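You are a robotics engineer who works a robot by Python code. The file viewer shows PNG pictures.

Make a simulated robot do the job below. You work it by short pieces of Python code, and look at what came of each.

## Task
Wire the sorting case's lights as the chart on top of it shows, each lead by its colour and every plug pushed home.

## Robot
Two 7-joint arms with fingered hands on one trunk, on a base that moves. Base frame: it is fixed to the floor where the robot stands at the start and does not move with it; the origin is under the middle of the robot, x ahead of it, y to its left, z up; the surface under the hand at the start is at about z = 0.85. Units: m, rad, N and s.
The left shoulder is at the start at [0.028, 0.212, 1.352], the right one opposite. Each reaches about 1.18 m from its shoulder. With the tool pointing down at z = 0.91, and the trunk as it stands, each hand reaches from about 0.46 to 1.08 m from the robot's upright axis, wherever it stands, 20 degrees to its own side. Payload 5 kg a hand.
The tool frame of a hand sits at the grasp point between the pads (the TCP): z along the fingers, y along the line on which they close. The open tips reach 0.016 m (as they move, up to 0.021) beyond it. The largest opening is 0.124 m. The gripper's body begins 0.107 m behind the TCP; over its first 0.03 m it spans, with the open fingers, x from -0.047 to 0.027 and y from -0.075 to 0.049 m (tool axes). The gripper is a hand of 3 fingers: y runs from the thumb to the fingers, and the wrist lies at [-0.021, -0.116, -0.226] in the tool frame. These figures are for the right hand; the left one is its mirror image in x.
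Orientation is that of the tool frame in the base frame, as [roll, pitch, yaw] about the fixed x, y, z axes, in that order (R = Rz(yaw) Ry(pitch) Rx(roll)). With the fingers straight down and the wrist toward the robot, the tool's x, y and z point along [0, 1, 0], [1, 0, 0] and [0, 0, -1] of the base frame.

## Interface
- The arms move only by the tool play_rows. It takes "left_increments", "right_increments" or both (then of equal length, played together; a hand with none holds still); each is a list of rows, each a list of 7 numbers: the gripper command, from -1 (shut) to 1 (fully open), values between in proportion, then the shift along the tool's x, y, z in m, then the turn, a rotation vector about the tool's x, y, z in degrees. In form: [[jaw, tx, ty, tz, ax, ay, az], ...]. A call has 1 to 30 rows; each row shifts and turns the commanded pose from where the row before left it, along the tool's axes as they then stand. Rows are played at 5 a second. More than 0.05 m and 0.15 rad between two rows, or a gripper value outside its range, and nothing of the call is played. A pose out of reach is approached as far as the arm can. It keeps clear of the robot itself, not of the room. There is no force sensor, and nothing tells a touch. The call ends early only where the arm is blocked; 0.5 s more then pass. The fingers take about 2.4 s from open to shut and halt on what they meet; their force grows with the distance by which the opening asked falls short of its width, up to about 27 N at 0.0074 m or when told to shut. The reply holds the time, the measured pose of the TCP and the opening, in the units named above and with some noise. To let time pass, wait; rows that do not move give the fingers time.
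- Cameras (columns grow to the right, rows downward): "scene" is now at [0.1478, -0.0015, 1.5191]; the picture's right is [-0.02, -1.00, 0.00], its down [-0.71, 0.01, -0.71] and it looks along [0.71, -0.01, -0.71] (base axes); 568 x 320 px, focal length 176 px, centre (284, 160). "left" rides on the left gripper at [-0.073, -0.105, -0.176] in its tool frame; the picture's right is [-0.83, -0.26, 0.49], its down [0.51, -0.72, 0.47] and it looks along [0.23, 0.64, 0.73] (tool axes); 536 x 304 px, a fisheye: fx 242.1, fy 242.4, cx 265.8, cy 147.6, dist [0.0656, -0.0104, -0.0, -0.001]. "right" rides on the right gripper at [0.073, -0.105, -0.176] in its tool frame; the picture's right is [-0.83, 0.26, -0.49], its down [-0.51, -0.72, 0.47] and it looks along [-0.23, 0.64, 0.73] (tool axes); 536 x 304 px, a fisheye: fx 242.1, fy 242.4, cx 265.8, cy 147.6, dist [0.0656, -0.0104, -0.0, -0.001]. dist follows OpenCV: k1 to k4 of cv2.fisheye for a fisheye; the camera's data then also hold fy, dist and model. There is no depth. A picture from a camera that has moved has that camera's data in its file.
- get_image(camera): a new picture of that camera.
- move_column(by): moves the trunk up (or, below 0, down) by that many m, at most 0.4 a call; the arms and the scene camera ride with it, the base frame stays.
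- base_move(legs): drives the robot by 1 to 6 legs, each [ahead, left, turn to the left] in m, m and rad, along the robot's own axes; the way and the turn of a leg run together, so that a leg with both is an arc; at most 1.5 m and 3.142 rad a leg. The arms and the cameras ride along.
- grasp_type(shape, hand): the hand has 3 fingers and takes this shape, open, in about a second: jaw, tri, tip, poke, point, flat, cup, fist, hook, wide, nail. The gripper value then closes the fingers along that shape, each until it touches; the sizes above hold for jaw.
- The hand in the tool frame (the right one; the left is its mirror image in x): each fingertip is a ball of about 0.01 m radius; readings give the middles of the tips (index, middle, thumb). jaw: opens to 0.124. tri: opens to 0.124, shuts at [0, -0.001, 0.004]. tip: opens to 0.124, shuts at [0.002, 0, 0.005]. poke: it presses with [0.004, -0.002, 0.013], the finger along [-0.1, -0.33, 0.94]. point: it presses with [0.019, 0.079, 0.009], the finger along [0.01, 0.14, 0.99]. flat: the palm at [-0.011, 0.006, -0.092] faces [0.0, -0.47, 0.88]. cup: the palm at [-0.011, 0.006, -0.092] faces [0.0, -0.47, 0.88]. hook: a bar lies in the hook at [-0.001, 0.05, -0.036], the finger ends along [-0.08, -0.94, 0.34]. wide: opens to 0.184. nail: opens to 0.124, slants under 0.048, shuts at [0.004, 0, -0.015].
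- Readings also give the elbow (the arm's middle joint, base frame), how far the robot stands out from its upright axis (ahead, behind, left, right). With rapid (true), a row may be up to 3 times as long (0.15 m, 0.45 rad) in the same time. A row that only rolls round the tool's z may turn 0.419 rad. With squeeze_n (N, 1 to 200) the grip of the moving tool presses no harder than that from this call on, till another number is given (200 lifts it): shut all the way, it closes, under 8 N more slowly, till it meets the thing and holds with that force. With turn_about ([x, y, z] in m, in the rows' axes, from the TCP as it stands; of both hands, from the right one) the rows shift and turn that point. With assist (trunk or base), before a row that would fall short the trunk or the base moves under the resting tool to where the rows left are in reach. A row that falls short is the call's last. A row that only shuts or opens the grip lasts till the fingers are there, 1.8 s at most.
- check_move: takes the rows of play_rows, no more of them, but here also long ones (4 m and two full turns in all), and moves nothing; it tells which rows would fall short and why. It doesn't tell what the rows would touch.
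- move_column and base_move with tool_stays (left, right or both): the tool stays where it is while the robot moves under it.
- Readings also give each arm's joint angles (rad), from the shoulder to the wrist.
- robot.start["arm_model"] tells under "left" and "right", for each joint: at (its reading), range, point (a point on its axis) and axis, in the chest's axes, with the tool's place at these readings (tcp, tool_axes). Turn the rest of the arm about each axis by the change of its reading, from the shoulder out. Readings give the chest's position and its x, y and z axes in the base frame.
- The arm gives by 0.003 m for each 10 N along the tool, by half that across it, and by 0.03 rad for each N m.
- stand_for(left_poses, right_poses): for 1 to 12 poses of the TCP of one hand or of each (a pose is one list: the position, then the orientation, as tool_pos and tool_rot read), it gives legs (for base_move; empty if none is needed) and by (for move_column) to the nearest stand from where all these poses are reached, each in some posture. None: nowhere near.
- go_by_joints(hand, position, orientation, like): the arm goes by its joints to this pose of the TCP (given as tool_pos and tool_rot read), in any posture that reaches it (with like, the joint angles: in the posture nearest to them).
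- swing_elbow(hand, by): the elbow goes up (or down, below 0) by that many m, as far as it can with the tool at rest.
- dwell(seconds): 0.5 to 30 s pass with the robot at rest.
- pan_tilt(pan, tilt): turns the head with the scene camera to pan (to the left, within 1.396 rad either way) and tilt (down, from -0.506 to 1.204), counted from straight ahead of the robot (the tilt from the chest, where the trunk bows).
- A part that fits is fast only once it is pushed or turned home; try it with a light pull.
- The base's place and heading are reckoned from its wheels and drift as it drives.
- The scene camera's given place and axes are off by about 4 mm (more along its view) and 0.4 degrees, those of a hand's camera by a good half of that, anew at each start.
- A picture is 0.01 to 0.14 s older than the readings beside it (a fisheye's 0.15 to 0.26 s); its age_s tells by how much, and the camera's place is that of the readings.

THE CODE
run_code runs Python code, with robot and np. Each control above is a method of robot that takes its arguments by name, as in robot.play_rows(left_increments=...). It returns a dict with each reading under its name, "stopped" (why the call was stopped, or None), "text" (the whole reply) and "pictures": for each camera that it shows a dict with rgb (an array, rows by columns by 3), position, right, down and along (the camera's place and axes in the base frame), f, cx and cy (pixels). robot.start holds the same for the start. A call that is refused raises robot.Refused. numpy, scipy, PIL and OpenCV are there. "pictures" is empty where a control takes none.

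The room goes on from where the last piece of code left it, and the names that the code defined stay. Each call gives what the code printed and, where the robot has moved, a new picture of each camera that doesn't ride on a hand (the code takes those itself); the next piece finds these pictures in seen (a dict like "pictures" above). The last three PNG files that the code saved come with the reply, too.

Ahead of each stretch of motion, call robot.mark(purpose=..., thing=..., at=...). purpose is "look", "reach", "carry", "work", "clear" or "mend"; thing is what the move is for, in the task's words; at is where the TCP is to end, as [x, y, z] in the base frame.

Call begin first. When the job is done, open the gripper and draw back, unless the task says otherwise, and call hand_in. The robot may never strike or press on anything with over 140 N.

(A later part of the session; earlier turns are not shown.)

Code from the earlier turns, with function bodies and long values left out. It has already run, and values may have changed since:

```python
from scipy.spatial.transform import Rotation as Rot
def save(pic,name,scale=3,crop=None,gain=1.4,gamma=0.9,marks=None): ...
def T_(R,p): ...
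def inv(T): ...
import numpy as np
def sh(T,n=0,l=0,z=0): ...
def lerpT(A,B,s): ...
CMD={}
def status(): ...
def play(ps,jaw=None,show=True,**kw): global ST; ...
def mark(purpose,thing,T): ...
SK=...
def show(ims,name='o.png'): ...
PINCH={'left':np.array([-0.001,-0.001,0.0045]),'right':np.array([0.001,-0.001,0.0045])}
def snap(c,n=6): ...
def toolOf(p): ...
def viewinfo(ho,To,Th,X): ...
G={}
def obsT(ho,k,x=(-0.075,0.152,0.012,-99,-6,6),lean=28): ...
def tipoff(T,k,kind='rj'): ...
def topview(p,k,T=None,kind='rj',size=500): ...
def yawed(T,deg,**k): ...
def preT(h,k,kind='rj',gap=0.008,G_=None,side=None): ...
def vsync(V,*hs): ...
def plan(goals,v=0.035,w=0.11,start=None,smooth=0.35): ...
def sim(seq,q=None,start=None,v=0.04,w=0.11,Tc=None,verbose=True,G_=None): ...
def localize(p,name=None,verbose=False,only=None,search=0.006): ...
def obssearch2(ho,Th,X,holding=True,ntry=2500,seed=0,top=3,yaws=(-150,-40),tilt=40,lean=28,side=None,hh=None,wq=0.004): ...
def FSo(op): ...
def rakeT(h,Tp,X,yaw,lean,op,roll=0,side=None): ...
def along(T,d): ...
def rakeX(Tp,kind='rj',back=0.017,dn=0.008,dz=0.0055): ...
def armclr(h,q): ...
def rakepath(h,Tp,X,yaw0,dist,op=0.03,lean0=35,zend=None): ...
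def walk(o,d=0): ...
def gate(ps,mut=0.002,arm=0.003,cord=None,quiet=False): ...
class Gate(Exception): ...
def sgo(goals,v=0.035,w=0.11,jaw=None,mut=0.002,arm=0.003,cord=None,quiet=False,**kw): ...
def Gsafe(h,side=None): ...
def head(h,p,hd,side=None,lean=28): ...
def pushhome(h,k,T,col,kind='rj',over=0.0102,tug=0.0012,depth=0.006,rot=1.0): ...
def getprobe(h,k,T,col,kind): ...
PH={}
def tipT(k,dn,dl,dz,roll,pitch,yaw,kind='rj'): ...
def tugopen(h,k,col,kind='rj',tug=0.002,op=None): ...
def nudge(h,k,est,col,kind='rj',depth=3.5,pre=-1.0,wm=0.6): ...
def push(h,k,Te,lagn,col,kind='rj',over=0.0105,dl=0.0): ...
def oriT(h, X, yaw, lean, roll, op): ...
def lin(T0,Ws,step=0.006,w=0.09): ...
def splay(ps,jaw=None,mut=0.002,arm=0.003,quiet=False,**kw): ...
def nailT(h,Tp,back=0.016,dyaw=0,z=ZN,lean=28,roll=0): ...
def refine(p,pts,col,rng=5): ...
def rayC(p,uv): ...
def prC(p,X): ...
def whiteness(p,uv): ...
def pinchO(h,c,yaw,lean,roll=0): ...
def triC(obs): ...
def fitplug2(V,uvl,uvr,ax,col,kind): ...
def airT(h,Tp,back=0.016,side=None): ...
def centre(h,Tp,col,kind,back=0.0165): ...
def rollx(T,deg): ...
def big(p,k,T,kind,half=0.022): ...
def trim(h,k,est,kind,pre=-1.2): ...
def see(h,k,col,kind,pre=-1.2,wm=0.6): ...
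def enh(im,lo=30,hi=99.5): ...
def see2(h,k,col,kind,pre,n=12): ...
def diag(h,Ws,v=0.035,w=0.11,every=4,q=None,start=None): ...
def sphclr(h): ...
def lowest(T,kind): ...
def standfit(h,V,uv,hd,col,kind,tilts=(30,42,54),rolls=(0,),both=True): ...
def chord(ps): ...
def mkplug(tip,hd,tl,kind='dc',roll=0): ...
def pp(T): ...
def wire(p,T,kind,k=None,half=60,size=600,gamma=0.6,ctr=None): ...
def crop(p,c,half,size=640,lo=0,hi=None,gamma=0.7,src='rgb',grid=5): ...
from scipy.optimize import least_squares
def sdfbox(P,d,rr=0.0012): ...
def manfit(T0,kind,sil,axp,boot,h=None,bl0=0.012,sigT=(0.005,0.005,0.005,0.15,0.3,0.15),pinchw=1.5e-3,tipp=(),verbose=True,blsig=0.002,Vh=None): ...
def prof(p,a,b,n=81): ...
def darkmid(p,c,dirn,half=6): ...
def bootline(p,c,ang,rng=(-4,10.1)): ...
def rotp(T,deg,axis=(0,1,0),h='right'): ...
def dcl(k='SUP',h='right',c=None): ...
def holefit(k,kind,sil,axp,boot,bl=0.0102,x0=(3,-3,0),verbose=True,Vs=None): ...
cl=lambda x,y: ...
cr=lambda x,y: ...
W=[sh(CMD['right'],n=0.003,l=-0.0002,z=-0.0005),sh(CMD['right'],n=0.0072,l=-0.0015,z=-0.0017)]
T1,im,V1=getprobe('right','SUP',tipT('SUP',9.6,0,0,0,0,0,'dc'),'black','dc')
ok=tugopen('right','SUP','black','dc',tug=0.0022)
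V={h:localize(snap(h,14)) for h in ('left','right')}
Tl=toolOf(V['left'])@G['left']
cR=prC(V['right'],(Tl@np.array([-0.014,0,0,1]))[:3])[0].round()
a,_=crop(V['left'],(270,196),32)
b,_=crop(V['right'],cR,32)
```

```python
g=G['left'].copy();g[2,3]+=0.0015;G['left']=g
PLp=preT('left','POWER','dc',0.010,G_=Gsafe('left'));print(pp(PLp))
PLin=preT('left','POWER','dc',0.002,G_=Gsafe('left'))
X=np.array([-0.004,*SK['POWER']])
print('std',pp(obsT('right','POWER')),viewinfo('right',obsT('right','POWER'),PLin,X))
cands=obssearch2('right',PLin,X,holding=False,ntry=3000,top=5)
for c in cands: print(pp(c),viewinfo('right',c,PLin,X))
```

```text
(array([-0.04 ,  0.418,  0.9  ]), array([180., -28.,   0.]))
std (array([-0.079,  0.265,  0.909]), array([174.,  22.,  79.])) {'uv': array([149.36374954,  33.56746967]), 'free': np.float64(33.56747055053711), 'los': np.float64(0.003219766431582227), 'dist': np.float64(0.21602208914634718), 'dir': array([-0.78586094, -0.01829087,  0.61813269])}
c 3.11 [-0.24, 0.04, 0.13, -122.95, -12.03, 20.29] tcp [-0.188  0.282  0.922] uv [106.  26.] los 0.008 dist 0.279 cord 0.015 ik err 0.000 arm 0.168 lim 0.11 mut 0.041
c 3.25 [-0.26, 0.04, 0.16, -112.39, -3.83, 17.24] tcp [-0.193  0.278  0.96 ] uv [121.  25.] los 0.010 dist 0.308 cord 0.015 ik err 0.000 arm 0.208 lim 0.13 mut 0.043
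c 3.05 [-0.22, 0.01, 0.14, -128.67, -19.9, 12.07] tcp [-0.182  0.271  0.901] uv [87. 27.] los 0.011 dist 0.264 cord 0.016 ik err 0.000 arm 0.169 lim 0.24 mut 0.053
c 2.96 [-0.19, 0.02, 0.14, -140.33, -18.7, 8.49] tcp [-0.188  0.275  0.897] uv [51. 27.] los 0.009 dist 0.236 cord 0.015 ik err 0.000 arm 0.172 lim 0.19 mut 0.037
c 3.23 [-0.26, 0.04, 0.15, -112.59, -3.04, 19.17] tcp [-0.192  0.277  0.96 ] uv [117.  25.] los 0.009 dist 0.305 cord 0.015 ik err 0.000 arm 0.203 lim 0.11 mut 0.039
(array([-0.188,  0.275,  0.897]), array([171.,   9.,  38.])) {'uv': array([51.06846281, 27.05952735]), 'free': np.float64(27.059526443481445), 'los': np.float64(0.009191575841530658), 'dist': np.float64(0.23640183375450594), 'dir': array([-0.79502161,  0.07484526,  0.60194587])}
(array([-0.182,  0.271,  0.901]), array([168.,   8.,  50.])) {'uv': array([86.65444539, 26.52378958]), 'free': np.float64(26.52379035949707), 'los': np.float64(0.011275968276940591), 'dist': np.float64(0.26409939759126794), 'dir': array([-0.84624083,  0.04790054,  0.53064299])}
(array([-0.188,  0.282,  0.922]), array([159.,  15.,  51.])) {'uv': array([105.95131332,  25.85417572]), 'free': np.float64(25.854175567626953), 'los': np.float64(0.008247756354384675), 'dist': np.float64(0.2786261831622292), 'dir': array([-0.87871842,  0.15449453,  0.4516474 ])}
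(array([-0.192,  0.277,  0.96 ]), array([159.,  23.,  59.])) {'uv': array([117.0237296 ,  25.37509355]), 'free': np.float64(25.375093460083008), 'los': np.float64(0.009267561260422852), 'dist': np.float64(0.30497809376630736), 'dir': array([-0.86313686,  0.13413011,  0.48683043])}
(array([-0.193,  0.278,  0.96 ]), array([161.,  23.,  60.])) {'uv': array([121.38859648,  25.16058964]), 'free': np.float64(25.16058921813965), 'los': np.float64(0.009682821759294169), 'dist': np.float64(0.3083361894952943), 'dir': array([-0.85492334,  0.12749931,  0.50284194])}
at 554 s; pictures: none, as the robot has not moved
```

```python
OR=lerpT(cands[0],cands[1],0.5);print(pp(OR),viewinfo('right',OR,PLin,X))
R0=CMD['right']
Rw=[sh(R0,n=-0.008,z=0.03),yawed(R0,-12,n=-0.09,l=-0.02,z=0.06),head('right',(-0.22,0.33,1.12),-60,lean=18),head('right',(-0.245,0.285,1.02),-110,lean=10),sh(OR,n=-0.035,z=0.035),OR]
L0=CMD['left']
Lw=[yawed(L0,-20,n=-0.005,l=0.005,z=-0.005),head('left',(-0.085,0.555,1.04),35),head('left',(-0.075,0.525,0.975),5),head('left',(-0.062,0.465,0.92),0),sh(PLp,n=-0.012,l=0.008,z=0.004),PLp]
ps=plan({'left':Lw,'right':Rw},0.03,0.11);gate(ps)
for i in range(0,len(ps['left']),2):print(i,pp(ps['left'][i]),pp(ps['right'][i]))
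```

```text
(array([-0.185,  0.273,  0.899]), array([170.,   8.,  44.])) {'uv': array([69.60435083, 25.72332614]), 'free': np.float64(25.723325729370117), 'los': np.float64(0.011867323841359625), 'dist': np.float64(0.2502875374752356), 'dir': array([-0.82222139,  0.06499224,  0.56544495])}
rows 42 {'left': [0.08, 0.047, 0.557, 0.0], 'right': [0.039, 0.013, 0.0, 0.004]} mut 0.040 cord {'left': 0.02, 'right': 0.015} GATE
0 (array([-0.079,  0.552,  1.075]), array([174., -22., 102.])) (array([-0.019,  0.405,  1.083]), array([179.,  18., 173.]))
2 (array([-0.079,  0.553,  1.074]), array([174., -22., 100.])) (array([-0.019,  0.405,  1.086]), array([179.,  18., 173.]))
4 (array([-0.08 ,  0.554,  1.073]), array([174., -22.,  96.])) (array([-0.021,  0.405,  1.092]), array([179.,  18., 173.]))
6 (array([-0.082,  0.556,  1.071]), array([174., -22.,  89.])) (array([-0.024,  0.405,  1.103]), array([179.,  18., 173.]))
8 (array([-0.084,  0.557,  1.068]), array([174., -23.,  79.])) (array([-0.032,  0.404,  1.115]), array([179.,  18., 172.]))
10 (array([-0.084,  0.557,  1.06 ]), array([175., -24.,  67.])) (array([-0.054,  0.399,  1.123]), array([179.,  18., 169.]))
12 (array([-0.085,  0.556,  1.052]), array([177., -26.,  54.])) (array([-0.075,  0.393,  1.131]), array([179.,  18., 166.]))
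14 (array([-0.085,  0.555,  1.044]), array([179., -27.,  42.])) (array([-0.097,  0.388,  1.139]), array([179.,  18., 162.]))
16 (array([-0.084,  0.551,  1.032]), array([180., -28.,  31.])) (array([-0.123,  0.378,  1.14 ]), array([179.,  18., 155.]))
18 (array([-0.081,  0.542,  1.013]), array([180., -28.,  22.])) (array([-0.155,  0.362,  1.134]), array([180.,  18., 144.]))
20 (array([-0.078,  0.534,  0.994]), array([180., -28.,  14.])) (array([-0.187,  0.346,  1.127]), array([180.,  18., 132.]))
22 (array([-0.075,  0.525,  0.976]), array([180., -28.,   6.])) (array([-0.218,  0.331,  1.119]), array([180.,  18., 120.]))
24 (array([-0.072,  0.511,  0.962]), array([180., -28.,   4.])) (array([-0.226,  0.32 ,  1.097]), array([179.,  16., 108.]))
26 (array([-0.069,  0.497,  0.95 ]), array([180., -28.,   3.])) (array([-0.232,  0.309,  1.074]), array([179.,  14.,  97.]))
28 (array([-0.066,  0.483,  0.937]), array([180., -28.,   2.])) (array([-0.237,  0.299,  1.051]), array([179.,  12.,  85.]))
30 (array([-0.063,  0.469,  0.924]), array([180., -28.,   0.])) (array([-0.243,  0.288,  1.027]), array([180.,  11.,  74.]))
32 (array([-0.059,  0.453,  0.915]), array([180., -28.,   0.])) (array([-0.237,  0.281,  0.994]), array([177.,  10.,  62.]))
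34 (array([-0.055,  0.437,  0.908]), array([180., -28.,   0.])) (array([-0.227,  0.276,  0.958]), array([172.,   9.,  51.]))
36 (array([-0.05 ,  0.425,  0.903]), array([180., -28.,   0.])) (array([-0.214,  0.273,  0.93 ]), array([170.,   9.,  44.]))
38 (array([-0.044,  0.42 ,  0.901]), array([180., -28.,   0.])) (array([-0.196,  0.273,  0.91 ]), array([170.,   8.,  44.]))
40 (array([-0.04 ,  0.418,  0.9  ]), array([180., -28.,   0.])) (array([-0.186,  0.273,  0.901]), array([170.,   8.,  44.]))
at 554 s; pictures: none, as the robot has not moved
```

```python
q=diag('right',Rw,0.03,0.11,every=3)
```

```text
0 [-0.02  0.41  1.08] [ 1.69 -0.06 -1.49  1.08  1.46 -0.87 -0.55] j2 0.34 arm 0.039 elb [-0.35 -0.06  1.3 ]
3 [-0.02  0.41  1.1 ] [ 1.71 -0.05 -1.49  1.11  1.46 -0.89 -0.53] j2 0.35 arm 0.044 elb [-0.35 -0.07  1.31]
6 [-0.07  0.4   1.13] [ 1.77  0.03 -1.53  1.32  1.33 -0.9  -0.21] j2 0.43 arm 0.097 elb [-0.35 -0.1   1.34]
9 [-0.13  0.37  1.14] [ 1.83  0.09 -1.58  1.59  1.09 -1.02  0.31] j2 0.49 arm 0.183 elb [-0.35 -0.13  1.36]
12 [-0.18  0.35  1.13] [ 1.84  0.1  -1.61  1.75  0.93 -1.25  0.75] j2 0.50 arm 0.253 elb [-0.35 -0.14  1.37]
15 [-0.22  0.33  1.12] [ 1.83  0.08 -1.63  1.84  0.87 -1.5   1.1 ] j2 0.48 arm 0.287 elb [-0.35 -0.13  1.36]
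18 [-0.23  0.31  1.08] [ 1.77  0.05 -1.65  1.83  0.84 -1.67  1.38] j6 0.34 arm 0.291 elb [-0.35 -0.11  1.33]
21 [-0.24  0.3   1.05] [ 1.7   0.03 -1.65  1.81  0.83 -1.82  1.64] j6 0.19 arm 0.285 elb [-0.35 -0.11  1.3 ]
24 [-0.24  0.28  1.01] [ 1.62  0.01 -1.66  1.75  0.82 -1.94  1.89] j6 0.06 arm 0.269 elb [-0.35 -0.09  1.26]
27 [-0.23  0.28  0.95] [ 1.58 -0.07 -1.76  1.59  0.81 -2.01  2.15] j6 0.00 arm 0.227 elb [-0.36 -0.05  1.24]
30 [-0.2   0.27  0.91] [ 1.57 -0.12 -1.83  1.45  0.81 -1.97  2.2 ] j6 0.04 arm 0.184 elb [-0.36 -0.03  1.23]
33 [-0.18  0.27  0.9 ] [ 1.56 -0.13 -1.84  1.4   0.8  -1.93  2.18] j6 0.08 arm 0.171 elb [-0.36 -0.03  1.23]
at 554 s; pictures: none, as the robot has not moved
```

```python
def E(p,rpy):return T_(Rot.from_euler('xyz',rpy,degrees=True).as_matrix(),np.array(p,float))
OR=cands[1].copy()
Rw=[sh(R0,n=-0.008,z=0.03),yawed(R0,-12,n=-0.09,l=-0.02,z=0.06),E((-0.21,0.33,1.12),(176,18,122)),E((-0.232,0.285,1.02),(166,14,78)),E((-0.21,0.272,0.935),(165,9,55)),OR]
ps=plan({'left':Lw,'right':Rw},0.03,0.11);gate(ps)
q=diag('right',Rw,0.03,0.11,every=4)
```

```text
rows 39 {'left': [0.08, 0.047, 0.557, 0.0], 'right': [0.039, 0.013, 0.0, 0.005]} mut 0.040 cord {'left': 0.02, 'right': 0.016} GATE
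0 [-0.02  0.41  1.08] [ 1.69 -0.06 -1.49  1.08  1.46 -0.87 -0.55] j2 0.34 arm 0.039 elb [-0.35 -0.06  1.3 ]
4 [-0.04  0.4   1.12] [ 1.73 -0.03 -1.49  1.17  1.44 -0.9  -0.45] j2 0.37 arm 0.057 elb [-0.35 -0.08  1.32]
8 [-0.12  0.38  1.14] [ 1.82  0.09 -1.57  1.56  1.12 -0.98  0.24] j2 0.49 arm 0.172 elb [-0.35 -0.13  1.36]
12 [-0.19  0.34  1.13] [ 1.82  0.12 -1.61  1.81  0.84 -1.29  0.86] j2 0.52 arm 0.268 elb [-0.35 -0.15  1.36]
16 [-0.22  0.31  1.08] [ 1.77  0.08 -1.67  1.89  0.68 -1.61  1.31] j6 0.40 arm 0.298 elb [-0.35 -0.13  1.33]
20 [-0.23  0.29  1.03] [ 1.66  0.02 -1.73  1.85  0.58 -1.89  1.67] j6 0.12 arm 0.294 elb [-0.35 -0.1   1.28]
24 [-0.21  0.27  0.95] [ 1.52 -0.05 -1.76  1.64  0.56 -2.01  1.97] j6 0.00 arm 0.209 elb [-0.37 -0.06  1.21]
28 [-0.18  0.27  0.9 ] [ 1.47 -0.08 -1.75  1.47  0.59 -1.97  2.04] j6 0.04 arm 0.170 elb [-0.37 -0.05  1.19]
29 [-0.18  0.27  0.9 ] [ 1.47 -0.08 -1.75  1.46  0.59 -1.97  2.04] j6 0.04 arm 0.169 elb [-0.37 -0.05  1.19]
at 554 s; pictures: none, as the robot has not moved
```

```python
for dz in (-0.15,-0.25,-0.33):
  for ORx in (cands[1],lerpT(cands[0],cands[1],0.5)):
    Ra=[sh(R0,n=-0.008,z=0.03),yawed(R0,-12,n=-0.09,l=-0.02,z=0.06),E((-0.21,0.33,1.12),(178,18,122))]
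    Rb=[E((-0.235,0.285,1.02),(172,12,76)),sh(ORx,n=-0.03,z=0.035),ORx]
    print(dz);o=sim([{'right':Ra,'left':Lw[:2]},{'swing':('right',dz)},{'right':Rb,'left':Lw[2:]}],v=0.03)
```

```text
-0.15
 n 22 r arm 0.039 hand 0.013 lim 0.34 err 0.000 elb [-0.35 -0.14  1.36]| l arm 0.163 hand 0.084 lim 0.56 err 0.000 elb [-0.61  0.8   1.32]| mut 0.040 (0, 10, 10) 
 n 18 r arm 0.169 hand 0.067 lim 0.00 err 0.026 elb [-0.37 -0.05  1.2 ]| l arm 0.080 hand 0.047 lim 0.67 err 0.000 elb [-0.5   0.73  1.24]| mut 0.049 (18, 10, 10) 
-0.15
 n 22 r arm 0.039 hand 0.013 lim 0.34 err 0.000 elb [-0.35 -0.14  1.36]| l arm 0.163 hand 0.084 lim 0.56 err 0.000 elb [-0.61  0.8   1.32]| mut 0.040 (0, 10, 10) 
 n 20 r arm 0.171 hand 0.066 lim 0.00 err 0.027 elb [-0.36 -0.03  1.22]| l arm 0.080 hand 0.047 lim 0.67 err 0.000 elb [-0.5   0.73  1.24]| mut 0.040 (20, 10, 10) 
-0.25
 n 22 r arm 0.039 hand 0.013 lim 0.34 err 0.000 elb [-0.35 -0.14  1.36]| l arm 0.163 hand 0.084 lim 0.56 err 0.000 elb [-0.61  0.8   1.32]| mut 0.040 (0, 10, 10) 
 n 18 r arm 0.116 hand 0.067 lim 0.00 err 0.036 elb [-0.57  0.06  0.96]| l arm 0.080 hand 0.047 lim 0.67 err 0.000 elb [-0.5   0.73  1.24]| mut 0.049 (18, 10, 10) 
-0.25
 n 22 r arm 0.039 hand 0.013 lim 0.34 err 0.000 elb [-0.35 -0.14  1.36]| l arm 0.163 hand 0.084 lim 0.56 err 0.000 elb [-0.61  0.8   1.32]| mut 0.040 (0, 10, 10) 
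 n 20 r arm 0.118 hand 0.066 lim 0.00 err 0.037 elb [-0.59  0.1   0.97]| l arm 0.080 hand 0.047 lim 0.67 err 0.000 elb [-0.5   0.73  1.24]| mut 0.040 (20, 10, 10) 
-0.33
 n 22 r arm 0.039 hand 0.013 lim 0.34 err 0.000 elb [-0.35 -0.14  1.36]| l arm 0.163 hand 0.084 lim 0.56 err 0.000 elb [-0.61  0.8   1.32]| mut 0.040 (0, 10, 10) 
 n 18 r arm 0.116 hand 0.067 lim 0.00 err 0.000 elb [-0.58  0.06  0.96]| l arm 0.080 hand 0.047 lim 0.67 err 0.000 elb [-0.5   0.73  1.24]| mut 0.049 (18, 10, 10) 
-0.33
 n 22 r arm 0.039 hand 0.013 lim 0.34 err 0.000 elb [-0.35 -0.14  1.36]| l arm 0.163 hand 0.084 lim 0.56 err 0.000 elb [-0.61  0.8   1.32]| mut 0.040 (0, 10, 10) 
 n 20 r arm 0.118 hand 0.066 lim 0.00 err 0.002 elb [-0.59  0.1   0.97]| l arm 0.080 hand 0.047 lim 0.67 err 0.000 elb [-0.5   0.73  1.24]| mut 0.040 (20, 10, 10)
at 554 s; pictures: none, as the robot has not moved
```

```python
for i,ORx in enumerate(cands):
  for lean in (14,24,30):
    Rw=[sh(R0,n=-0.008,z=0.03),yawed(R0,-12,n=-0.09,l=-0.02,z=0.06),E((-0.21,0.33,1.12),(178,22,125)),E((-0.228,0.29,1.03),(172,lean+4,82)),T_(lerpT(ORx,E((0,0,0),(172,lean+4,82)),0.3)[:3,:3],ORx[:3,3]+[-0.025,0,0.03]),ORx]
    print(i,lean,end=' ');gate(plan({'left':Lw,'right':Rw},0.03,0.11))
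```

```text
0 14 rows 40 {'left': [0.08, 0.047, 0.557, 0.0], 'right': [0.039, 0.013, 0.0, 0.004]} mut 0.036 cord {'left': 0.02, 'right': 0.015} GATE
0 24 rows 41 {'left': [0.08, 0.047, 0.557, 0.0], 'right': [0.039, 0.013, 0.0, 0.003]} mut 0.036 cord {'left': 0.02, 'right': 0.015} GATE
0 30 rows 42 {'left': [0.08, 0.047, 0.557, 0.0], 'right': [0.039, 0.013, 0.0, 0.002]} mut 0.036 cord {'left': 0.02, 'right': 0.015} GATE
1 14 rows 38 {'left': [0.08, 0.047, 0.557, 0.0], 'right': [0.039, 0.013, 0.03, 0.0]} mut 0.040 cord {'left': 0.02, 'right': 0.016} OK
1 24 rows 39 {'left': [0.08, 0.047, 0.557, 0.0], 'right': [0.039, 0.013, 0.014, 0.0]} mut 0.040 cord {'left': 0.02, 'right': 0.016} OK
1 30 rows 40 {'left': [0.08, 0.047, 0.557, 0.0], 'right': [0.039, 0.013, 0.0, 0.001]} mut 0.040 cord {'left': 0.02, 'right': 0.016} OK
2 14 rows 37 {'left': [0.08, 0.047, 0.557, 0.0], 'right': [0.039, 0.013, 0.0, 0.006]} mut 0.035 cord {'left': 0.02, 'right': 0.015} GATE
2 24 rows 38 {'left': [0.08, 0.047, 0.557, 0.0], 'right': [0.039, 0.013, 0.0, 0.004]} mut 0.035 cord {'left': 0.02, 'right': 0.015} GATE
2 30 rows 38 {'left': [0.08, 0.047, 0.557, 0.0], 'right': [0.039, 0.013, 0.0, 0.003]} mut 0.035 cord {'left': 0.02, 'right': 0.015} GATE
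3 14 rows 36 {'left': [0.08, 0.047, 0.557, 0.0], 'right': [0.039, 0.013, 0.0, 0.005]} mut 0.040 cord {'left': 0.02, 'right': 0.015} GATE
3 24 rows 36 {'left': [0.08, 0.047, 0.557, 0.0], 'right': [0.039, 0.013, 0.0, 0.005]} mut 0.040 cord {'left': 0.02, 'right': 0.015} GATE
3 30 rows 36 {'left': [0.08, 0.047, 0.557, 0.0], 'right': [0.039, 0.013, 0.0, 0.004]} mut 0.040 cord {'left': 0.02, 'right': 0.015} GATE
4 14 rows 36 {'left': [0.08, 0.047, 0.557, 0.0], 'right': [0.039, 0.013, 0.0, 0.004]} mut 0.040 cord {'left': 0.02, 'right': 0.015} GATE
4 24 rows 36 {'left': [0.08, 0.047, 0.557, 0.0], 'right': [0.039, 0.013, 0.0, 0.004]} mut 0.040 cord {'left': 0.02, 'right': 0.015} GATE
4 30 rows 36 {'left': [0.08, 0.047, 0.557, 0.0], 'right': [0.039, 0.013, 0.0, 0.003]} mut 0.040 cord {'left': 0.02, 'right': 0.015} GATE
at 554 s; pictures: none, as the robot has not moved
```

```python
ORx=cands[1];lean=14
Rw=[sh(R0,n=-0.008,z=0.03),yawed(R0,-12,n=-0.09,l=-0.02,z=0.06),E((-0.21,0.33,1.12),(178,22,125)),E((-0.228,0.29,1.03),(172,lean+4,82)),T_(lerpT(ORx,E((0,0,0),(172,lean+4,82)),0.3)[:3,:3],ORx[:3,3]+[-0.025,0,0.03]),ORx]
PLq=sh(PLp,n=-0.002)
Lw[-1]=PLq
mark('carry','the black lead',PLq)
r=sgo({'left':Lw,'right':Rw},0.03,0.11)
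status()
V={h:localize(snap(h,14)) for h in ('left','right')};vsync(V)
Tl=toolOf(V['left'])@G['left']
cR=prC(V['right'],(Tl@np.array([-0.01,0,0,1]))[:3])[0].round();print(cR)
a,_=crop(V['right'],cR,32);b,_=crop(V['left'],(270,196),32);show([a,b])
save(V['right'],'r.png',2);save(V['left'],'l.png',2)
```

```text
rows 38 {'left': [0.082, 0.049, 0.557, 0.0], 'right': [0.039, 0.013, 0.03, 0.0]} mut 0.040 cord {'left': 0.02, 'right': 0.016} OK
t 563.7
 left at [-0.0435  0.4184  0.9   ] off [-1.6  0.4  0. ] mm [-0.3  0.1 -0.1] deg open 0.0068 clr 0.085/0.052 q [ 1.31  1.1  -1.41  1.54  1.91 -0.62 -1.51] tips [[-3.0, 13.0, 4.6], [-0.6, -13.5, 4.1]]
 right at [-0.1834  0.2701  0.9024] off [-1.4 -0.8  0.9] mm [-0.  -0.2 -0.4] deg open 0.0243 clr 0.170/0.068 q [ 1.41 -0.07 -1.69  1.47  0.5  -2.    1.98] tips [[1.8, 20.8, 4.3], [0.1, -23.1, 3.3]]
sync left [-1.7  0.4  0.1] [-0.28  0.14 -0.08]; sync right [-0.1 -0.7  0.9] [-0.03 -0.24 -0.44]; 
[83. 45.]
at 564 s; pictures: scene, o.png, r.png, l.png
```

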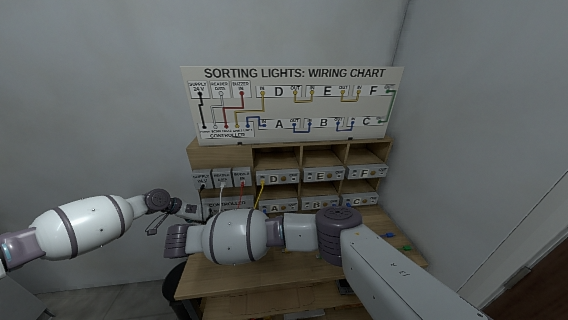

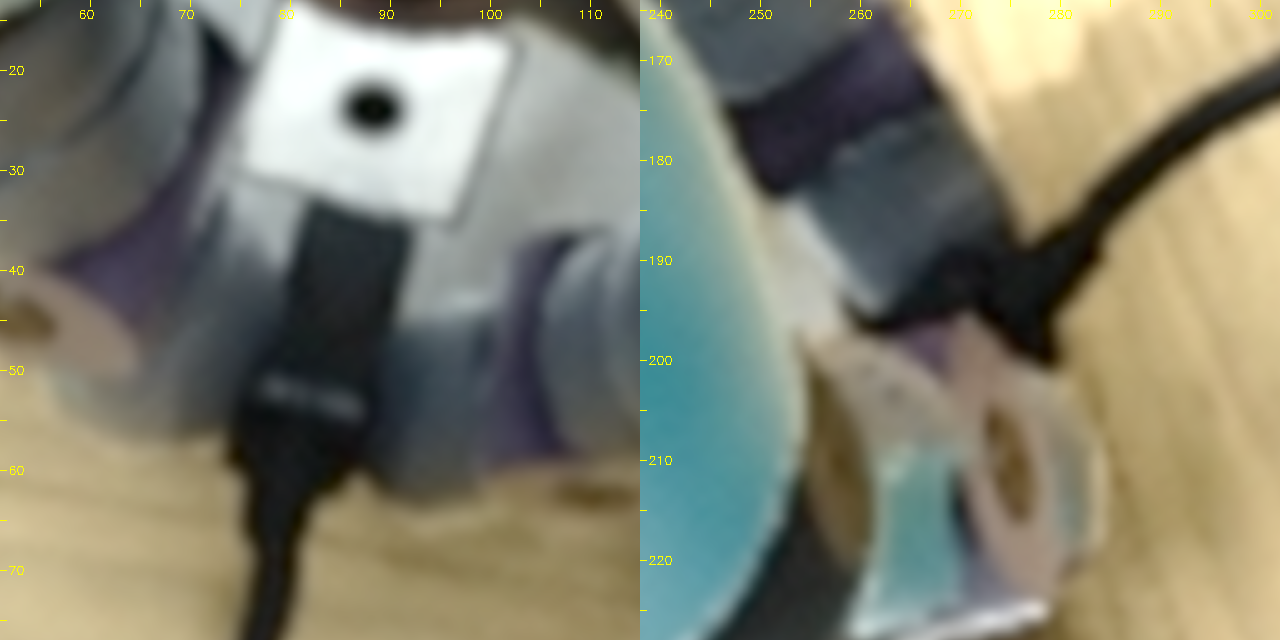

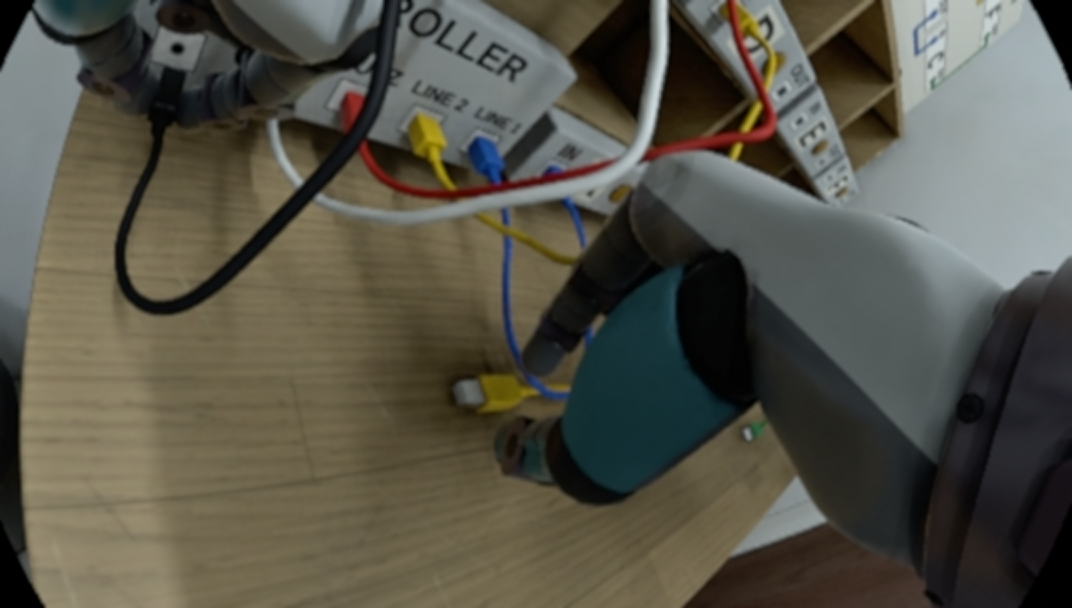

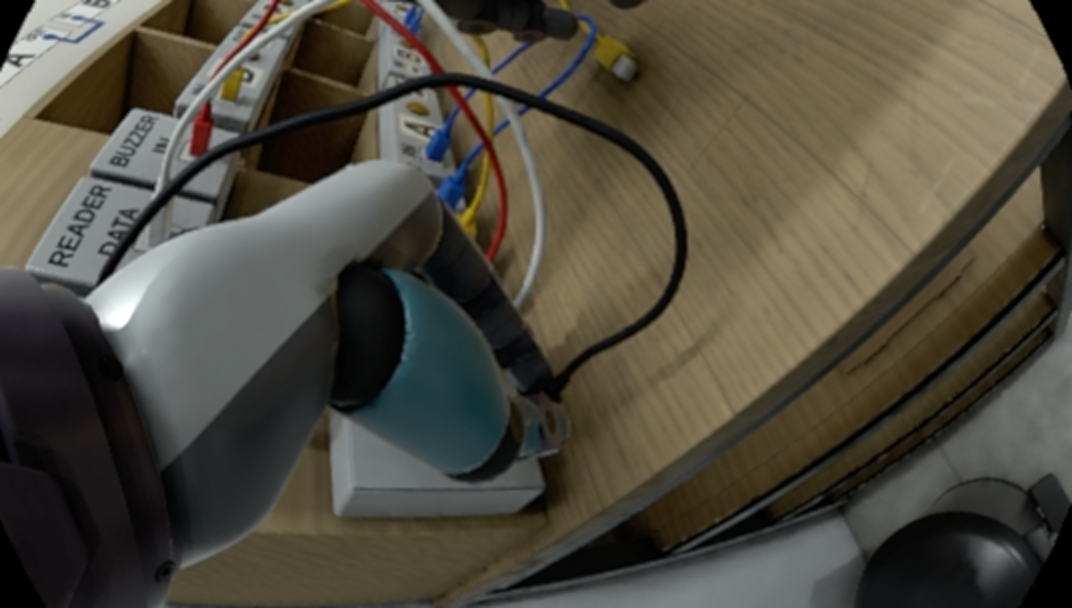

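```python
B=bootline(V['left'],(283.3,188.6),np.radians(138),(-4,6.1));print(B.round(2))
B2=bootline(V['right'],(78.2,67.5),np.radians(-80),(-4,6.1));print(B2.round(2))
co=lambda x,y:(V['right'],(51+x/10,13+y/10));ch=lambda x,y:(V['left'],(238+(x-640)/10,164+y/10))
sil=[co(*u) for u in [(330,204),(385,218),(298,240),(287,285),(411,255),(402,295),(230,440),(330,486)]]
axp=[(V['right'],B2[i,1:3]) for i in (5,7,9)]+[(V['left'],B[i,1:3]) for i in (5,7,9)]
boot=[(V['right'],B2[4,1:3]),(V['left'],B[4,1:3])]
Tm=manfit(Tl,'dc',sil,axp,boot,'left',Vh=V['left'],bl0=0.0102,blsig=0.0005);print(tipoff(Tm,'POWER','dc'),(inv(toolOf(V['left']))@Tm).round(4))
show([wire(V['right'],Tm,'dc','POWER',half=32,gamma=0.4),wire(V['left'],Tm,'dc','POWER',half=36,gamma=0.4,ctr=(Tm@np.array([-0.02,0,0,1]))[:3])],'w.png')
```

```text
[[ -4.   284.81 184.3    4.78]
 [ -3.   284.11 185.02   4.76]
 [ -2.   283.5  185.83   4.6 ]
 [ -1.   282.97 186.74   4.96]
 [  0.   282.52 187.73   5.85]
 [  1.   281.77 188.4    6.34]
 [  2.   281.03 189.07   6.72]
 [  3.   280.38 189.83   6.87]
 [  4.   279.77 190.66   7.  ]
 [  5.   279.1  191.41   7.11]
 [  6.   279.23 193.05   4.54]]
[[-4.   78.2  71.56  5.34]
 [-3.   78.36 70.57  5.27]
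 [-2.   78.5  69.58  5.16]
 [-1.   78.48 68.56  5.25]
 [ 0.   78.25 67.51  5.8 ]
 [ 1.   78.19 66.48  6.31]
 [ 2.   78.38 65.5   6.83]
 [ 3.   78.61 64.53  7.08]
 [ 4.   78.79 63.54  7.3 ]
 [ 5.   79.09 62.58  7.76]
 [ 6.   79.55 61.65  9.06]]
pos [-0.0208  0.4153  0.8942] rpy [ 0.8 -2.9 -4.1] boot 0.0112 sd [0.6 0.2 0.5] [3.1 0.9 0.6] 
res [-0.8 -0.  -1.1 -2.3 -1.4 -0.7  0.4 -4.4 -0.1  0.2  0.3 -0.3  0.3  1.4 -0.5 -0.9 -1.3  1.4  1.7  0.5 -0.2 -0.5  0.   0.2 -0.5  1.9]
[-10.85  -2.43  -2.23] [[ 0.9022  0.0704  0.4256  0.0172]
 [ 0.0704 -0.9974  0.0158  0.003 ]
 [ 0.4256  0.0157 -0.9048  0.0159]
 [ 0.      0.      0.      1.    ]]
at 564 s; pictures: w.png
```

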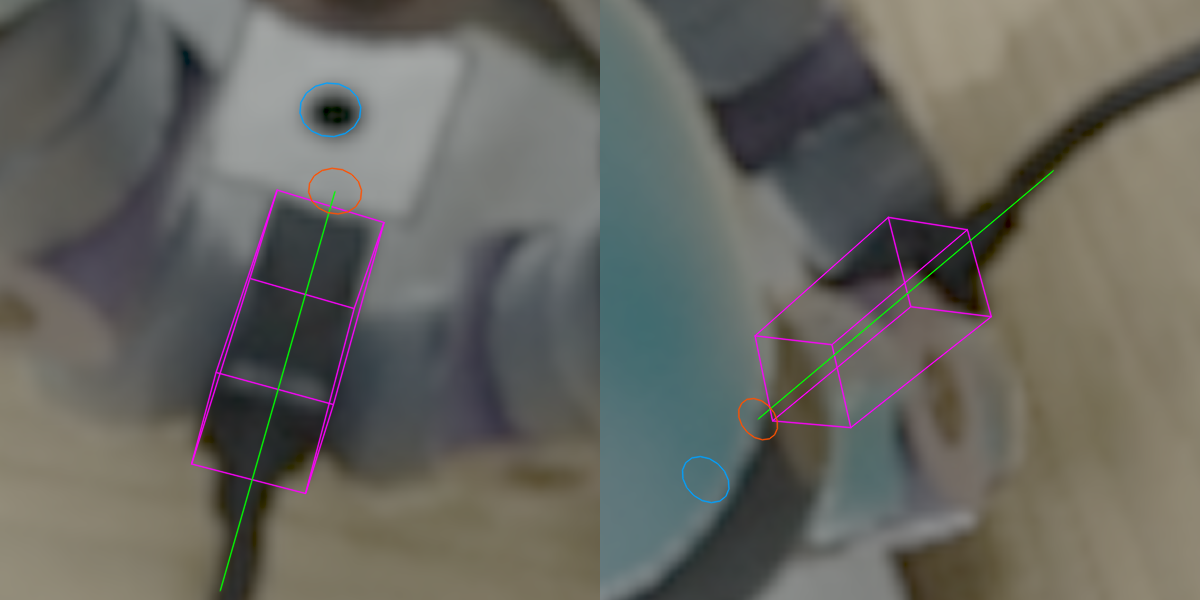

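```python
p=PH['V']['left'];Tse=tipT('SUP',9.7,0,0,0,0,0,'dc')
c=prC(p,np.array([-0.018,*SK['SUP']]))[0].round();print(c)
a,M=crop(p,c,32);show([a,wire(p,Tse,'dc','SUP',half=32,size=640,gamma=0.4,ctr=np.array([-0.018,*SK['SUP']]))])
```

```text
[375.  39.]
at 564 s; pictures: o.png
```

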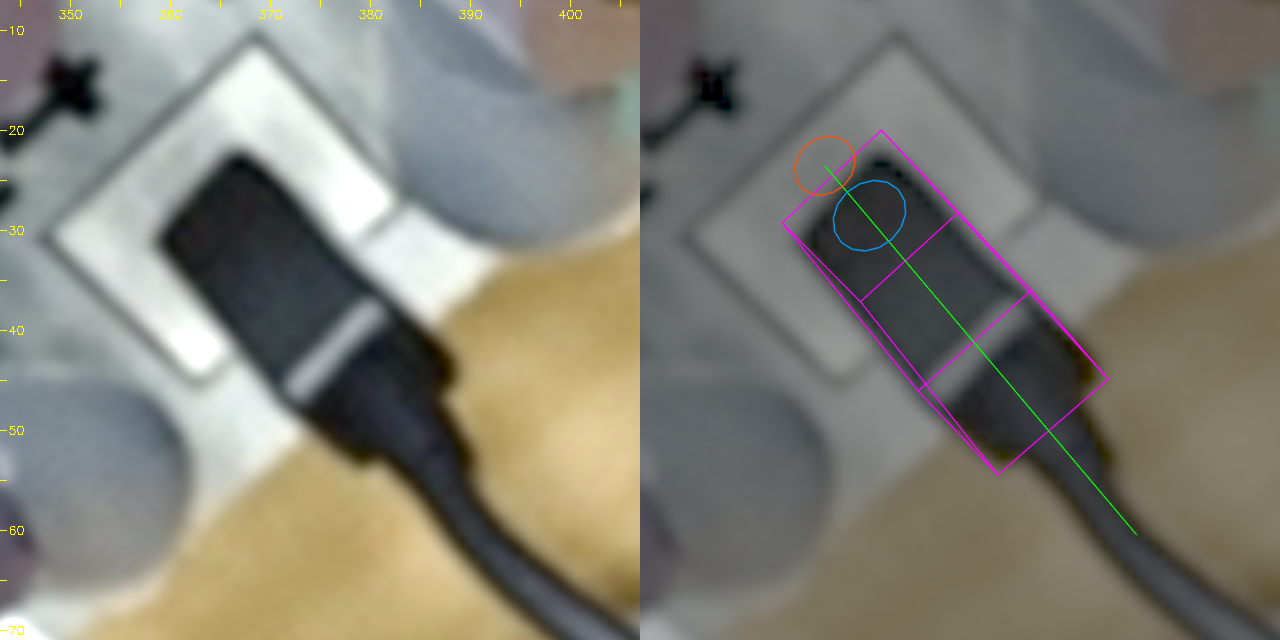

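```python
cs=lambda x,y:(p,(343+x/10,7+y/10))
def calres(x,ret=False):
    L,w,rr,bl,pit,dl,dn=x;d=np.array([L*1e-3,w*1e-3,w*1e-3]);T=tipT('SUP',10+dn,dl,0,0,pit,0,'dc');R,t=T[:3,:3],T[:3,3];r=[];ts=np.linspace(-0.03,0.03,241)
    for u in [(180,203),(215,168),(280,195),(320,243),(400,320),(180,275),(215,318),(270,385),(447,388),(378,460)]:
        o,dd=rayC(p,np.array(cs(*u)[1]));t0=(t-R[:,0]*0.014-o)@dd;r.append(sdfbox((o+(t0+ts)[:,None]*dd-t)@R,d,rr*1e-3).min()/0.0002)
    r+=list((prC(p,t-R[:,0]*(L+bl)*1e-3)[0]-np.array(cs(445,483)[1]))/0.4)
    k_=rr*1e-3*0.3;r+=list((prC(p,t+R@np.array([-d[0]+k_,0,d[2]/2-k_]))[0]-np.array(cs(335,352)[1]))/0.4)
    return np.r_[r,(L-27.5)/1,(rr-1.8)/0.7,(bl-10.5)/1.5,(pit+1)/1.0,dl/0.5,(dn+0.5)/0.5]
s=least_squares(calres,[27.5,10.4,1.8,10.3,-1,0,-0.5]);print(s.x.round(2),s.fun.round(1))
```

```text
[28.17 10.21  1.17 11.62 -0.47  0.71 -0.47] [-0.3  0.4 -0.6 -1.8  1.2  0.2  0.2 -0.3 -0.6  1.4 -0.7  0.3  0.3  1.7  0.7 -0.9  0.7  0.5  1.4  0.1]
at 564 s; pictures: none, as the robot has not moved
```

```python
DC=dict(d=np.array([0.028,0.0102,0.0102]),rr=0.0012,bl=0.0114)
def dcfit(T0,sil,axp,boot,hl=(),hole=None,h=None,Vh=None,axs=0.0003,cam=0.001):
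    d=DC['d'];ts=np.linspace(-0.03,0.03,241);hc=Vh
    def Tof(x):
        D=T_(Rot.from_rotvec(x[3:6]).as_matrix(),x[:3]);P=T_(np.eye(3),[-0.014,0,0]);return T0@P@D@inv(P)
    def res(x):
        T=Tof(x);R=T[:3,:3];r=[];tt=lambda p:T[:3,3]+(x[6:9] if p is hc else 0)
        for p,uv in sil:
            o,dd=rayC(p,np.array(uv,float));t=tt(p);t0=(t-R[:,0]*0.014-o)@dd;r.append(sdfbox((o+(t0+ts)[:,None]*dd-t)@R,d,DC['rr']).min()/0.0003)
        for p,uv in axp:
            o,dd=rayC(p,np.array(uv,float));nn=np.cross(R[:,0],dd);nn/=np.linalg.norm(nn);r.append((o-tt(p))@nn/axs)
        for p,uv in boot: r+=list((prC(p,tt(p)-R[:,0]*(d[0]+DC['bl']))[0]-np.array(uv))/0.6)
        for p,uv in hl: r+=list((prC(p,tt(p)+R@np.array([-d[0]+0.0004,0,d[2]/2-0.0004]))[0]-np.array(uv))/0.5)
        if h: r.append((inv(T_(R,tt(Vh)))@toolOf(Vh)@np.r_[PINCH[h],1])[1]/0.0015)
        if hole:
            c=T[:3,3]-R[:,0]*T[0,3]/R[0,0];r+=list((c[1:]-np.array(SK[hole]))/0.0004)
        return np.r_[r,x[:6]/np.array((0.005,0.005,0.005,0.1,0.3,0.15)),x[6:9]/cam]
    s=least_squares(res,np.zeros(9),x_scale=[1e-3]*3+[0.03]*3+[1e-3]*3);T=Tof(s.x);sd=np.sqrt(np.diag(np.linalg.inv(s.jac.T@s.jac)))
    print('pos',T[:3,3].round(4),'rpy',Rot.from_matrix(T[:3,:3]).as_euler('xyz',degrees=True).round(1),'cam',(s.x[6:9]*1e3).round(1),'sd',(sd[:3]*1e3).round(1),np.degrees(sd[3:6]).round(1),'\nres',s.fun[:-9].round(1))
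    return T
sil=[co(*u) for u in [(330,204),(385,218),(298,240),(287,285),(411,255),(402,295),(230,440),(330,489)]]
axp=[(V['right'],B2[i,1:3]) for i in (5,7,9)]+[(V['left'],B[i,1:3]) for i in (4,5,6,7,8)]
boot=[(V['right'],B2[4,1:3]),(V['left'],(B[4,1:3]+B[3,1:3])/2)]
Tm=dcfit(Tm,sil,axp,boot,[co(312,398)],h='left',Vh=V['left']);print(tipoff(Tm,'POWER','dc'),(inv(toolOf(V['left']))@Tm).round(4))
```

```text
pos [-0.0215  0.4154  0.8948] rpy [ 2.2 -0.9 -4. ] cam [-0.9  0.8 -0.9] sd [1.3 0.2 1.1] [2.7 0.8 0.5] 
res [-0.9  0.2  0.2 -1.  -0.1  0.6  1.2 -2.1 -0.2  0.   0.1 -0.2 -0.2 -0.2  0.2  0.8 -0.2 -1.9 -0.1  0.8 -0.3  0.1  1.2]
[-11.5   -2.28  -1.91] [[ 0.887   0.0808  0.4547  0.017 ]
 [ 0.0692 -0.9967  0.042   0.0028]
 [ 0.4566 -0.0058 -0.8896  0.015 ]
 [ 0.      0.      0.      1.    ]]
at 564 s; pictures: none, as the robot has not moved
```

```python
Te=tipT('POWER',-11.5,-2.2,-2.1,2,0.5,-4,'dc');Hh=inv(Te)@CMD['left']
H=tipT('POWER',-3,0,0.6,2,0.5,-0.5,'dc')@Hh
mark('carry','the black lead',H)
r=splay({'left':lin(CMD['left'],[H],step=0.003,w=0.04)})
status()
V={h:localize(snap(h,14)) for h in ('left','right')};vsync(V)
a,_=crop(V['right'],(84,38),32);b,_=crop(V['left'],(270,196),32);show([a,b])
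show([topview(V['right'],'POWER',tipT('POWER',-3,0,0.6,2,0.5,-0.5,'dc'),'dc',size=600)],'w.png')
```

```text
rows 4 {'left': [0.08, 0.04, 0.949, 0.0]} mut 0.044 cord {'left': 0.019} OK
t 564.8
 left at [-0.0349  0.4187  0.9019] off [ 0.3  0.1 -0.9] mm [-0.1 -0.1  0.3] deg open 0.0068 clr 0.078/0.040 q [ 1.33  1.09 -1.42  1.53  1.86 -0.59 -1.42] tips [[-3.0, 13.0, 4.6], [-0.6, -13.5, 4.1]]
 right at [-0.1833  0.2702  0.9029] off [-1.2  0.1  0.5] mm [ 0.  -0.1  0.4] deg open 0.0243 clr 0.170/0.068 q [ 1.41 -0.07 -1.69  1.46  0.5  -2.    1.98] tips [[1.8, 20.8, 4.3], [0.1, -23.1, 3.3]]
sync left [ 0.8 -0.1 -0.7] [-0.17 -0.19  0.22]; sync right [-1.   0.1  0.8] [ 0.04 -0.06  0.41];
at 565 s; pictures: scene, o.png, w.png
```

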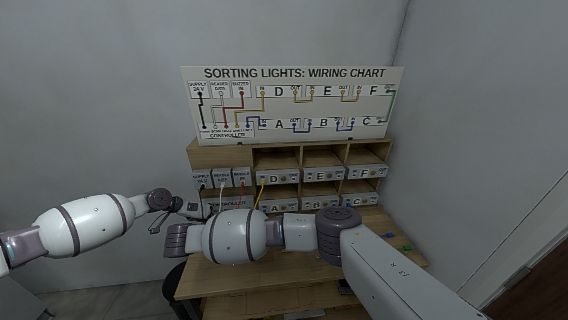

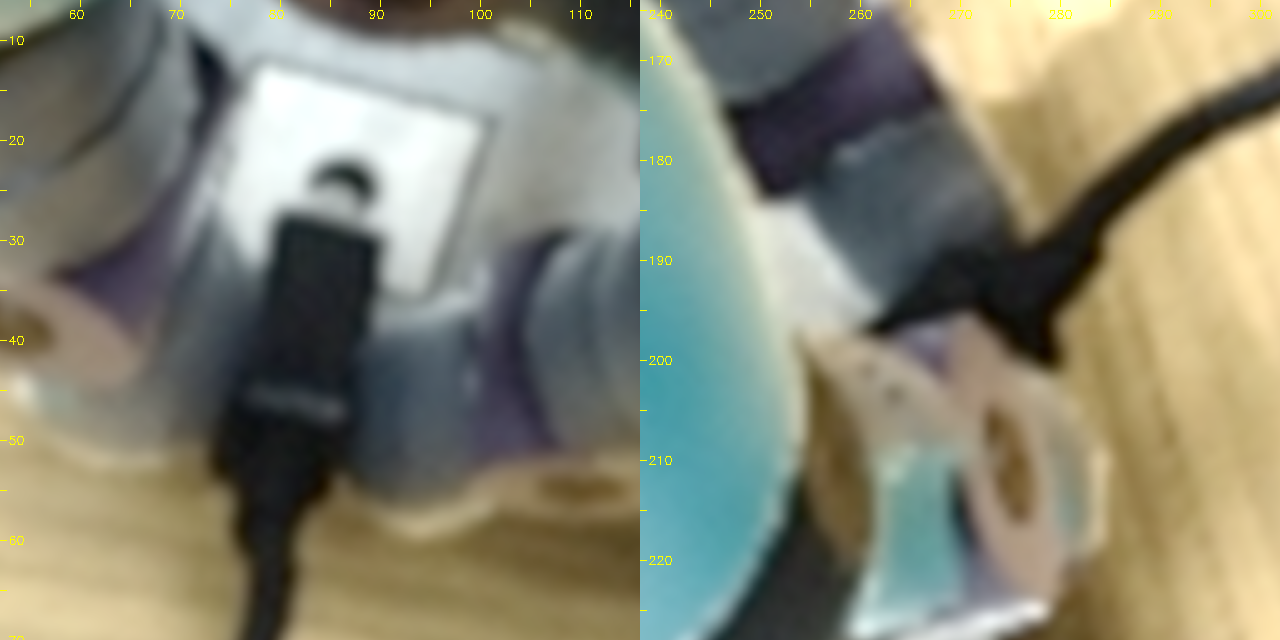

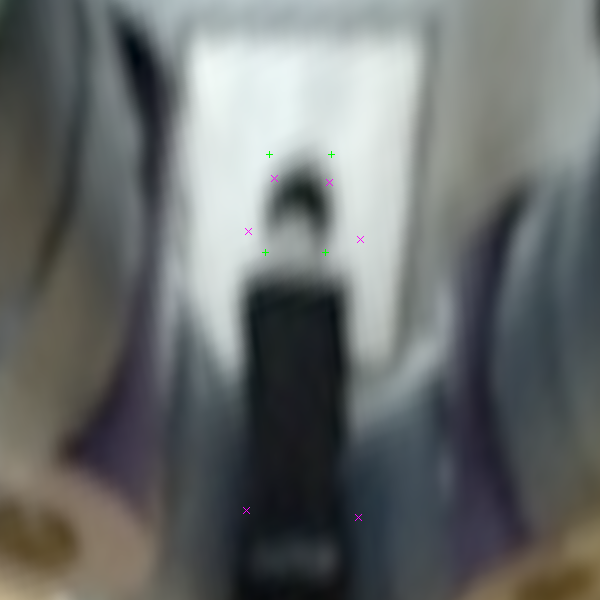

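```python
Te=tipT('POWER',-3.3,0.5,-0.4,2,0.5,-0.5,'dc');Hh=inv(Te)@CMD['left']
W=[tipT('POWER',-2.0,0,1.3,2,0.5,-0.5,'dc')@Hh,tipT('POWER',0.7,0,-0.3,2,0.5,-0.5,'dc')@Hh,tipT('POWER',4.5,0.2,0.1,2,0.5,-0.5,'dc')@Hh]
mark('work','the black lead',W[-1])
r=splay({'left':lin(CMD['left'],W,step=0.0015,w=0.03)})
status();V=dcl('POWER','left')
a,_=crop(V['right'],(84,38),32);b,_=crop(V['left'],(270,196),32);show([a,b],'w.png')
```

```text
rows 9 {'left': [0.071, 0.032, 0.982, 0.0]} mut 0.044 cord {'left': 0.017} OK
t 566.9
 left at [-0.0273  0.4172  0.9027] off [-0.8 -1.   0.2] mm [-0. -0.  0.] deg open 0.0086 clr 0.072/0.033 q [ 1.33  1.08 -1.42  1.52  1.86 -0.6  -1.43] tips [[-2.4, 13.2, 4.3], [-0.4, -12.5, 3.7]]
 right at [-0.1816  0.2692  0.9029] off [ 1.5 -1.1 -0.3] mm [-0.1 -0.  -0.1] deg open 0.0243 clr 0.171/0.069 q [ 1.41 -0.07 -1.69  1.46  0.5  -2.    1.98] tips [[1.8, 20.8, 4.3], [0.1, -23.1, 3.3]]
lag [-1.  -0.4  1.3]
at 567 s; pictures: scene, o.png, w.png
```

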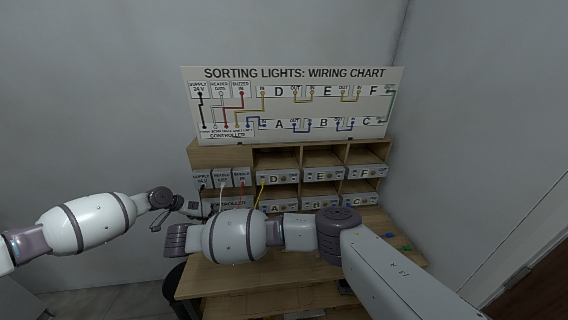

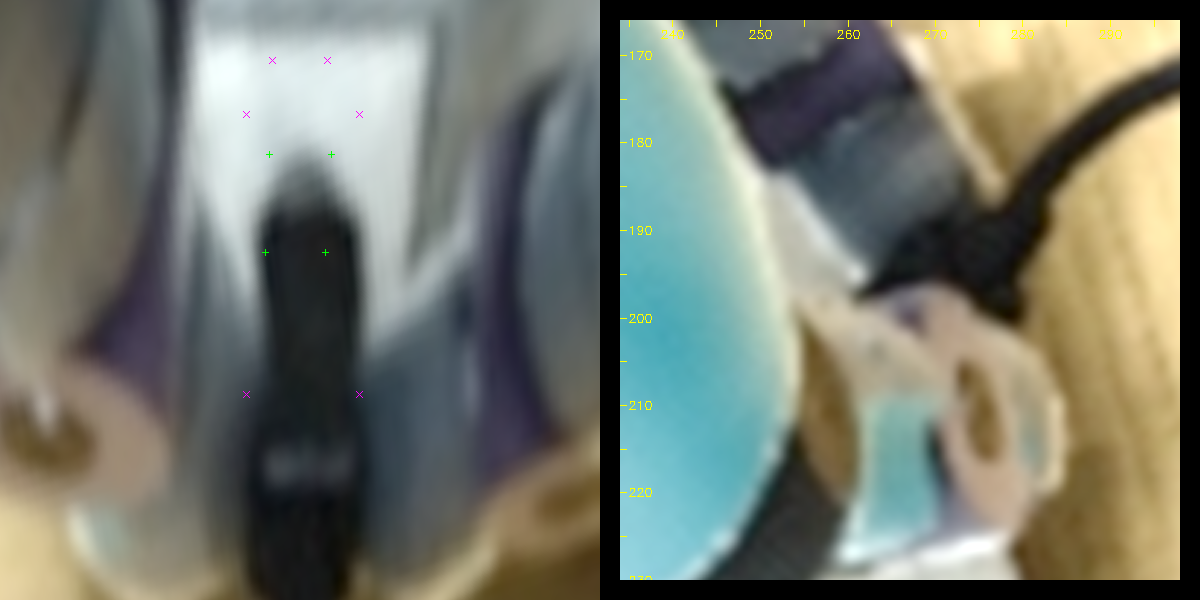

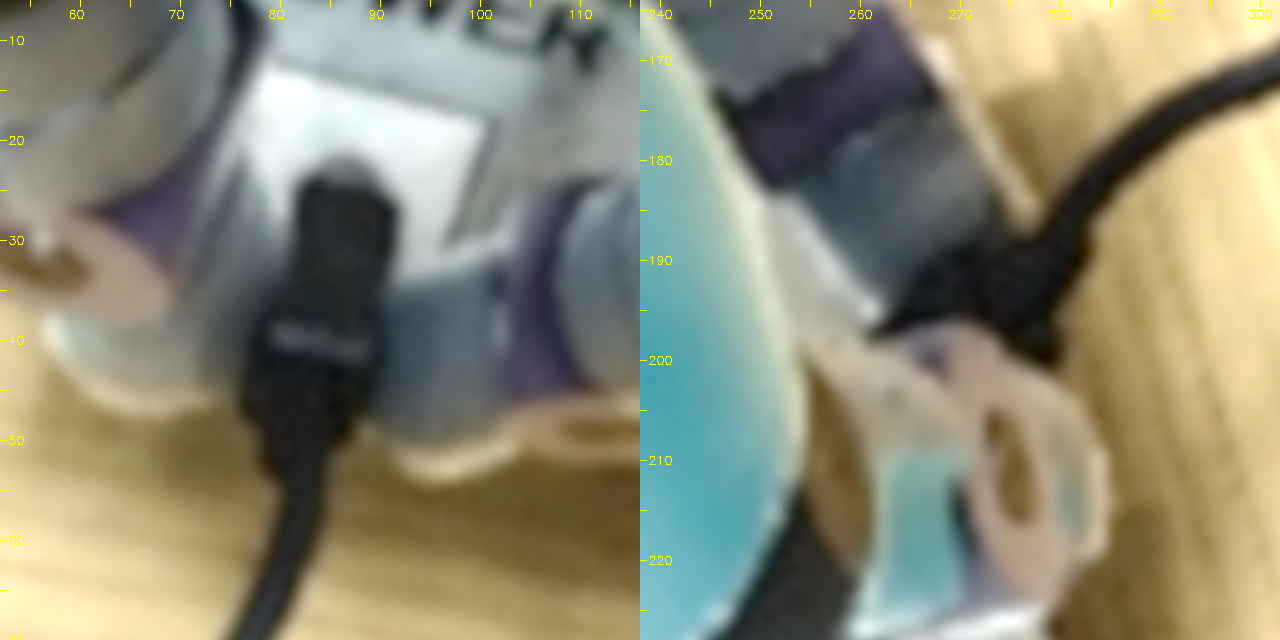

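```python
B=bootline(V['left'],(281.6,187.0),np.radians(126),(-4,5.1));print(B.round(2))
co=lambda x,y:(V['right'],(52+x/10,6+y/10))
sil=[co(*u) for u in [(315,178),(375,192),(296,215),(290,260),(398,235),(390,270),(243,380),(345,440)]]
axp=[co(300,440)]+[(V['left'],B[i,1:3]) for i in (4,5,6,7)]
boot=[(V['left'],B[4,1:3])]
Tm=dcfit(tipT('POWER',3,0,0,2,3,0,'dc'),sil,axp,boot,[co(320,340)],hole='POWER',h='left',Vh=V['left']);print(tipoff(Tm,'POWER','dc'),(inv(toolOf(V['left']))@Tm).round(4))
show([wire(V['right'],Tm,'dc','POWER',half=32,gamma=0.4),wire(V['left'],Tm,'dc','POWER',half=36,gamma=0.4,ctr=(Tm@np.array([-0.02,0,0,1]))[:3])],'w.png')
```

```text
[[ -4.   283.16 183.19   4.92]
 [ -3.   282.48 183.93   4.87]
 [ -2.   281.83 184.69   4.78]
 [ -1.   281.22 185.49   5.43]
 [  0.   280.88 186.48   6.56]
 [  1.   280.61 187.52   7.  ]
 [  2.   280.29 188.52   6.88]
 [  3.   279.81 189.41   6.87]
 [  4.   279.05 190.09   7.46]
 [  5.   279.47 191.63   5.27]]
pos [-0.0092  0.416   0.8974] rpy [-2.4  4.  -1.1] cam [ 0.6  1.4 -0. ] sd [0.9 0.2 0.5] [2.5 0.9 0.5] 
res [ 0.  -0.1 -1.7 -3.3 -0.  -0.4  2.1 -0.2 -0.5 -1.8 -0.3  1.1  1.9  1.1  0.4  0.  -0.3  0.7 -3.1 -0.3]
[ 0.78 -1.24 -0.17] [[ 0.8459  0.047   0.5312  0.0131]
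 [ 0.0741 -0.9968 -0.03    0.0028]
 [ 0.5281  0.0647 -0.8467  0.0142]
 [ 0.      0.      0.      1.    ]]
at 567 s; pictures: w.png
```

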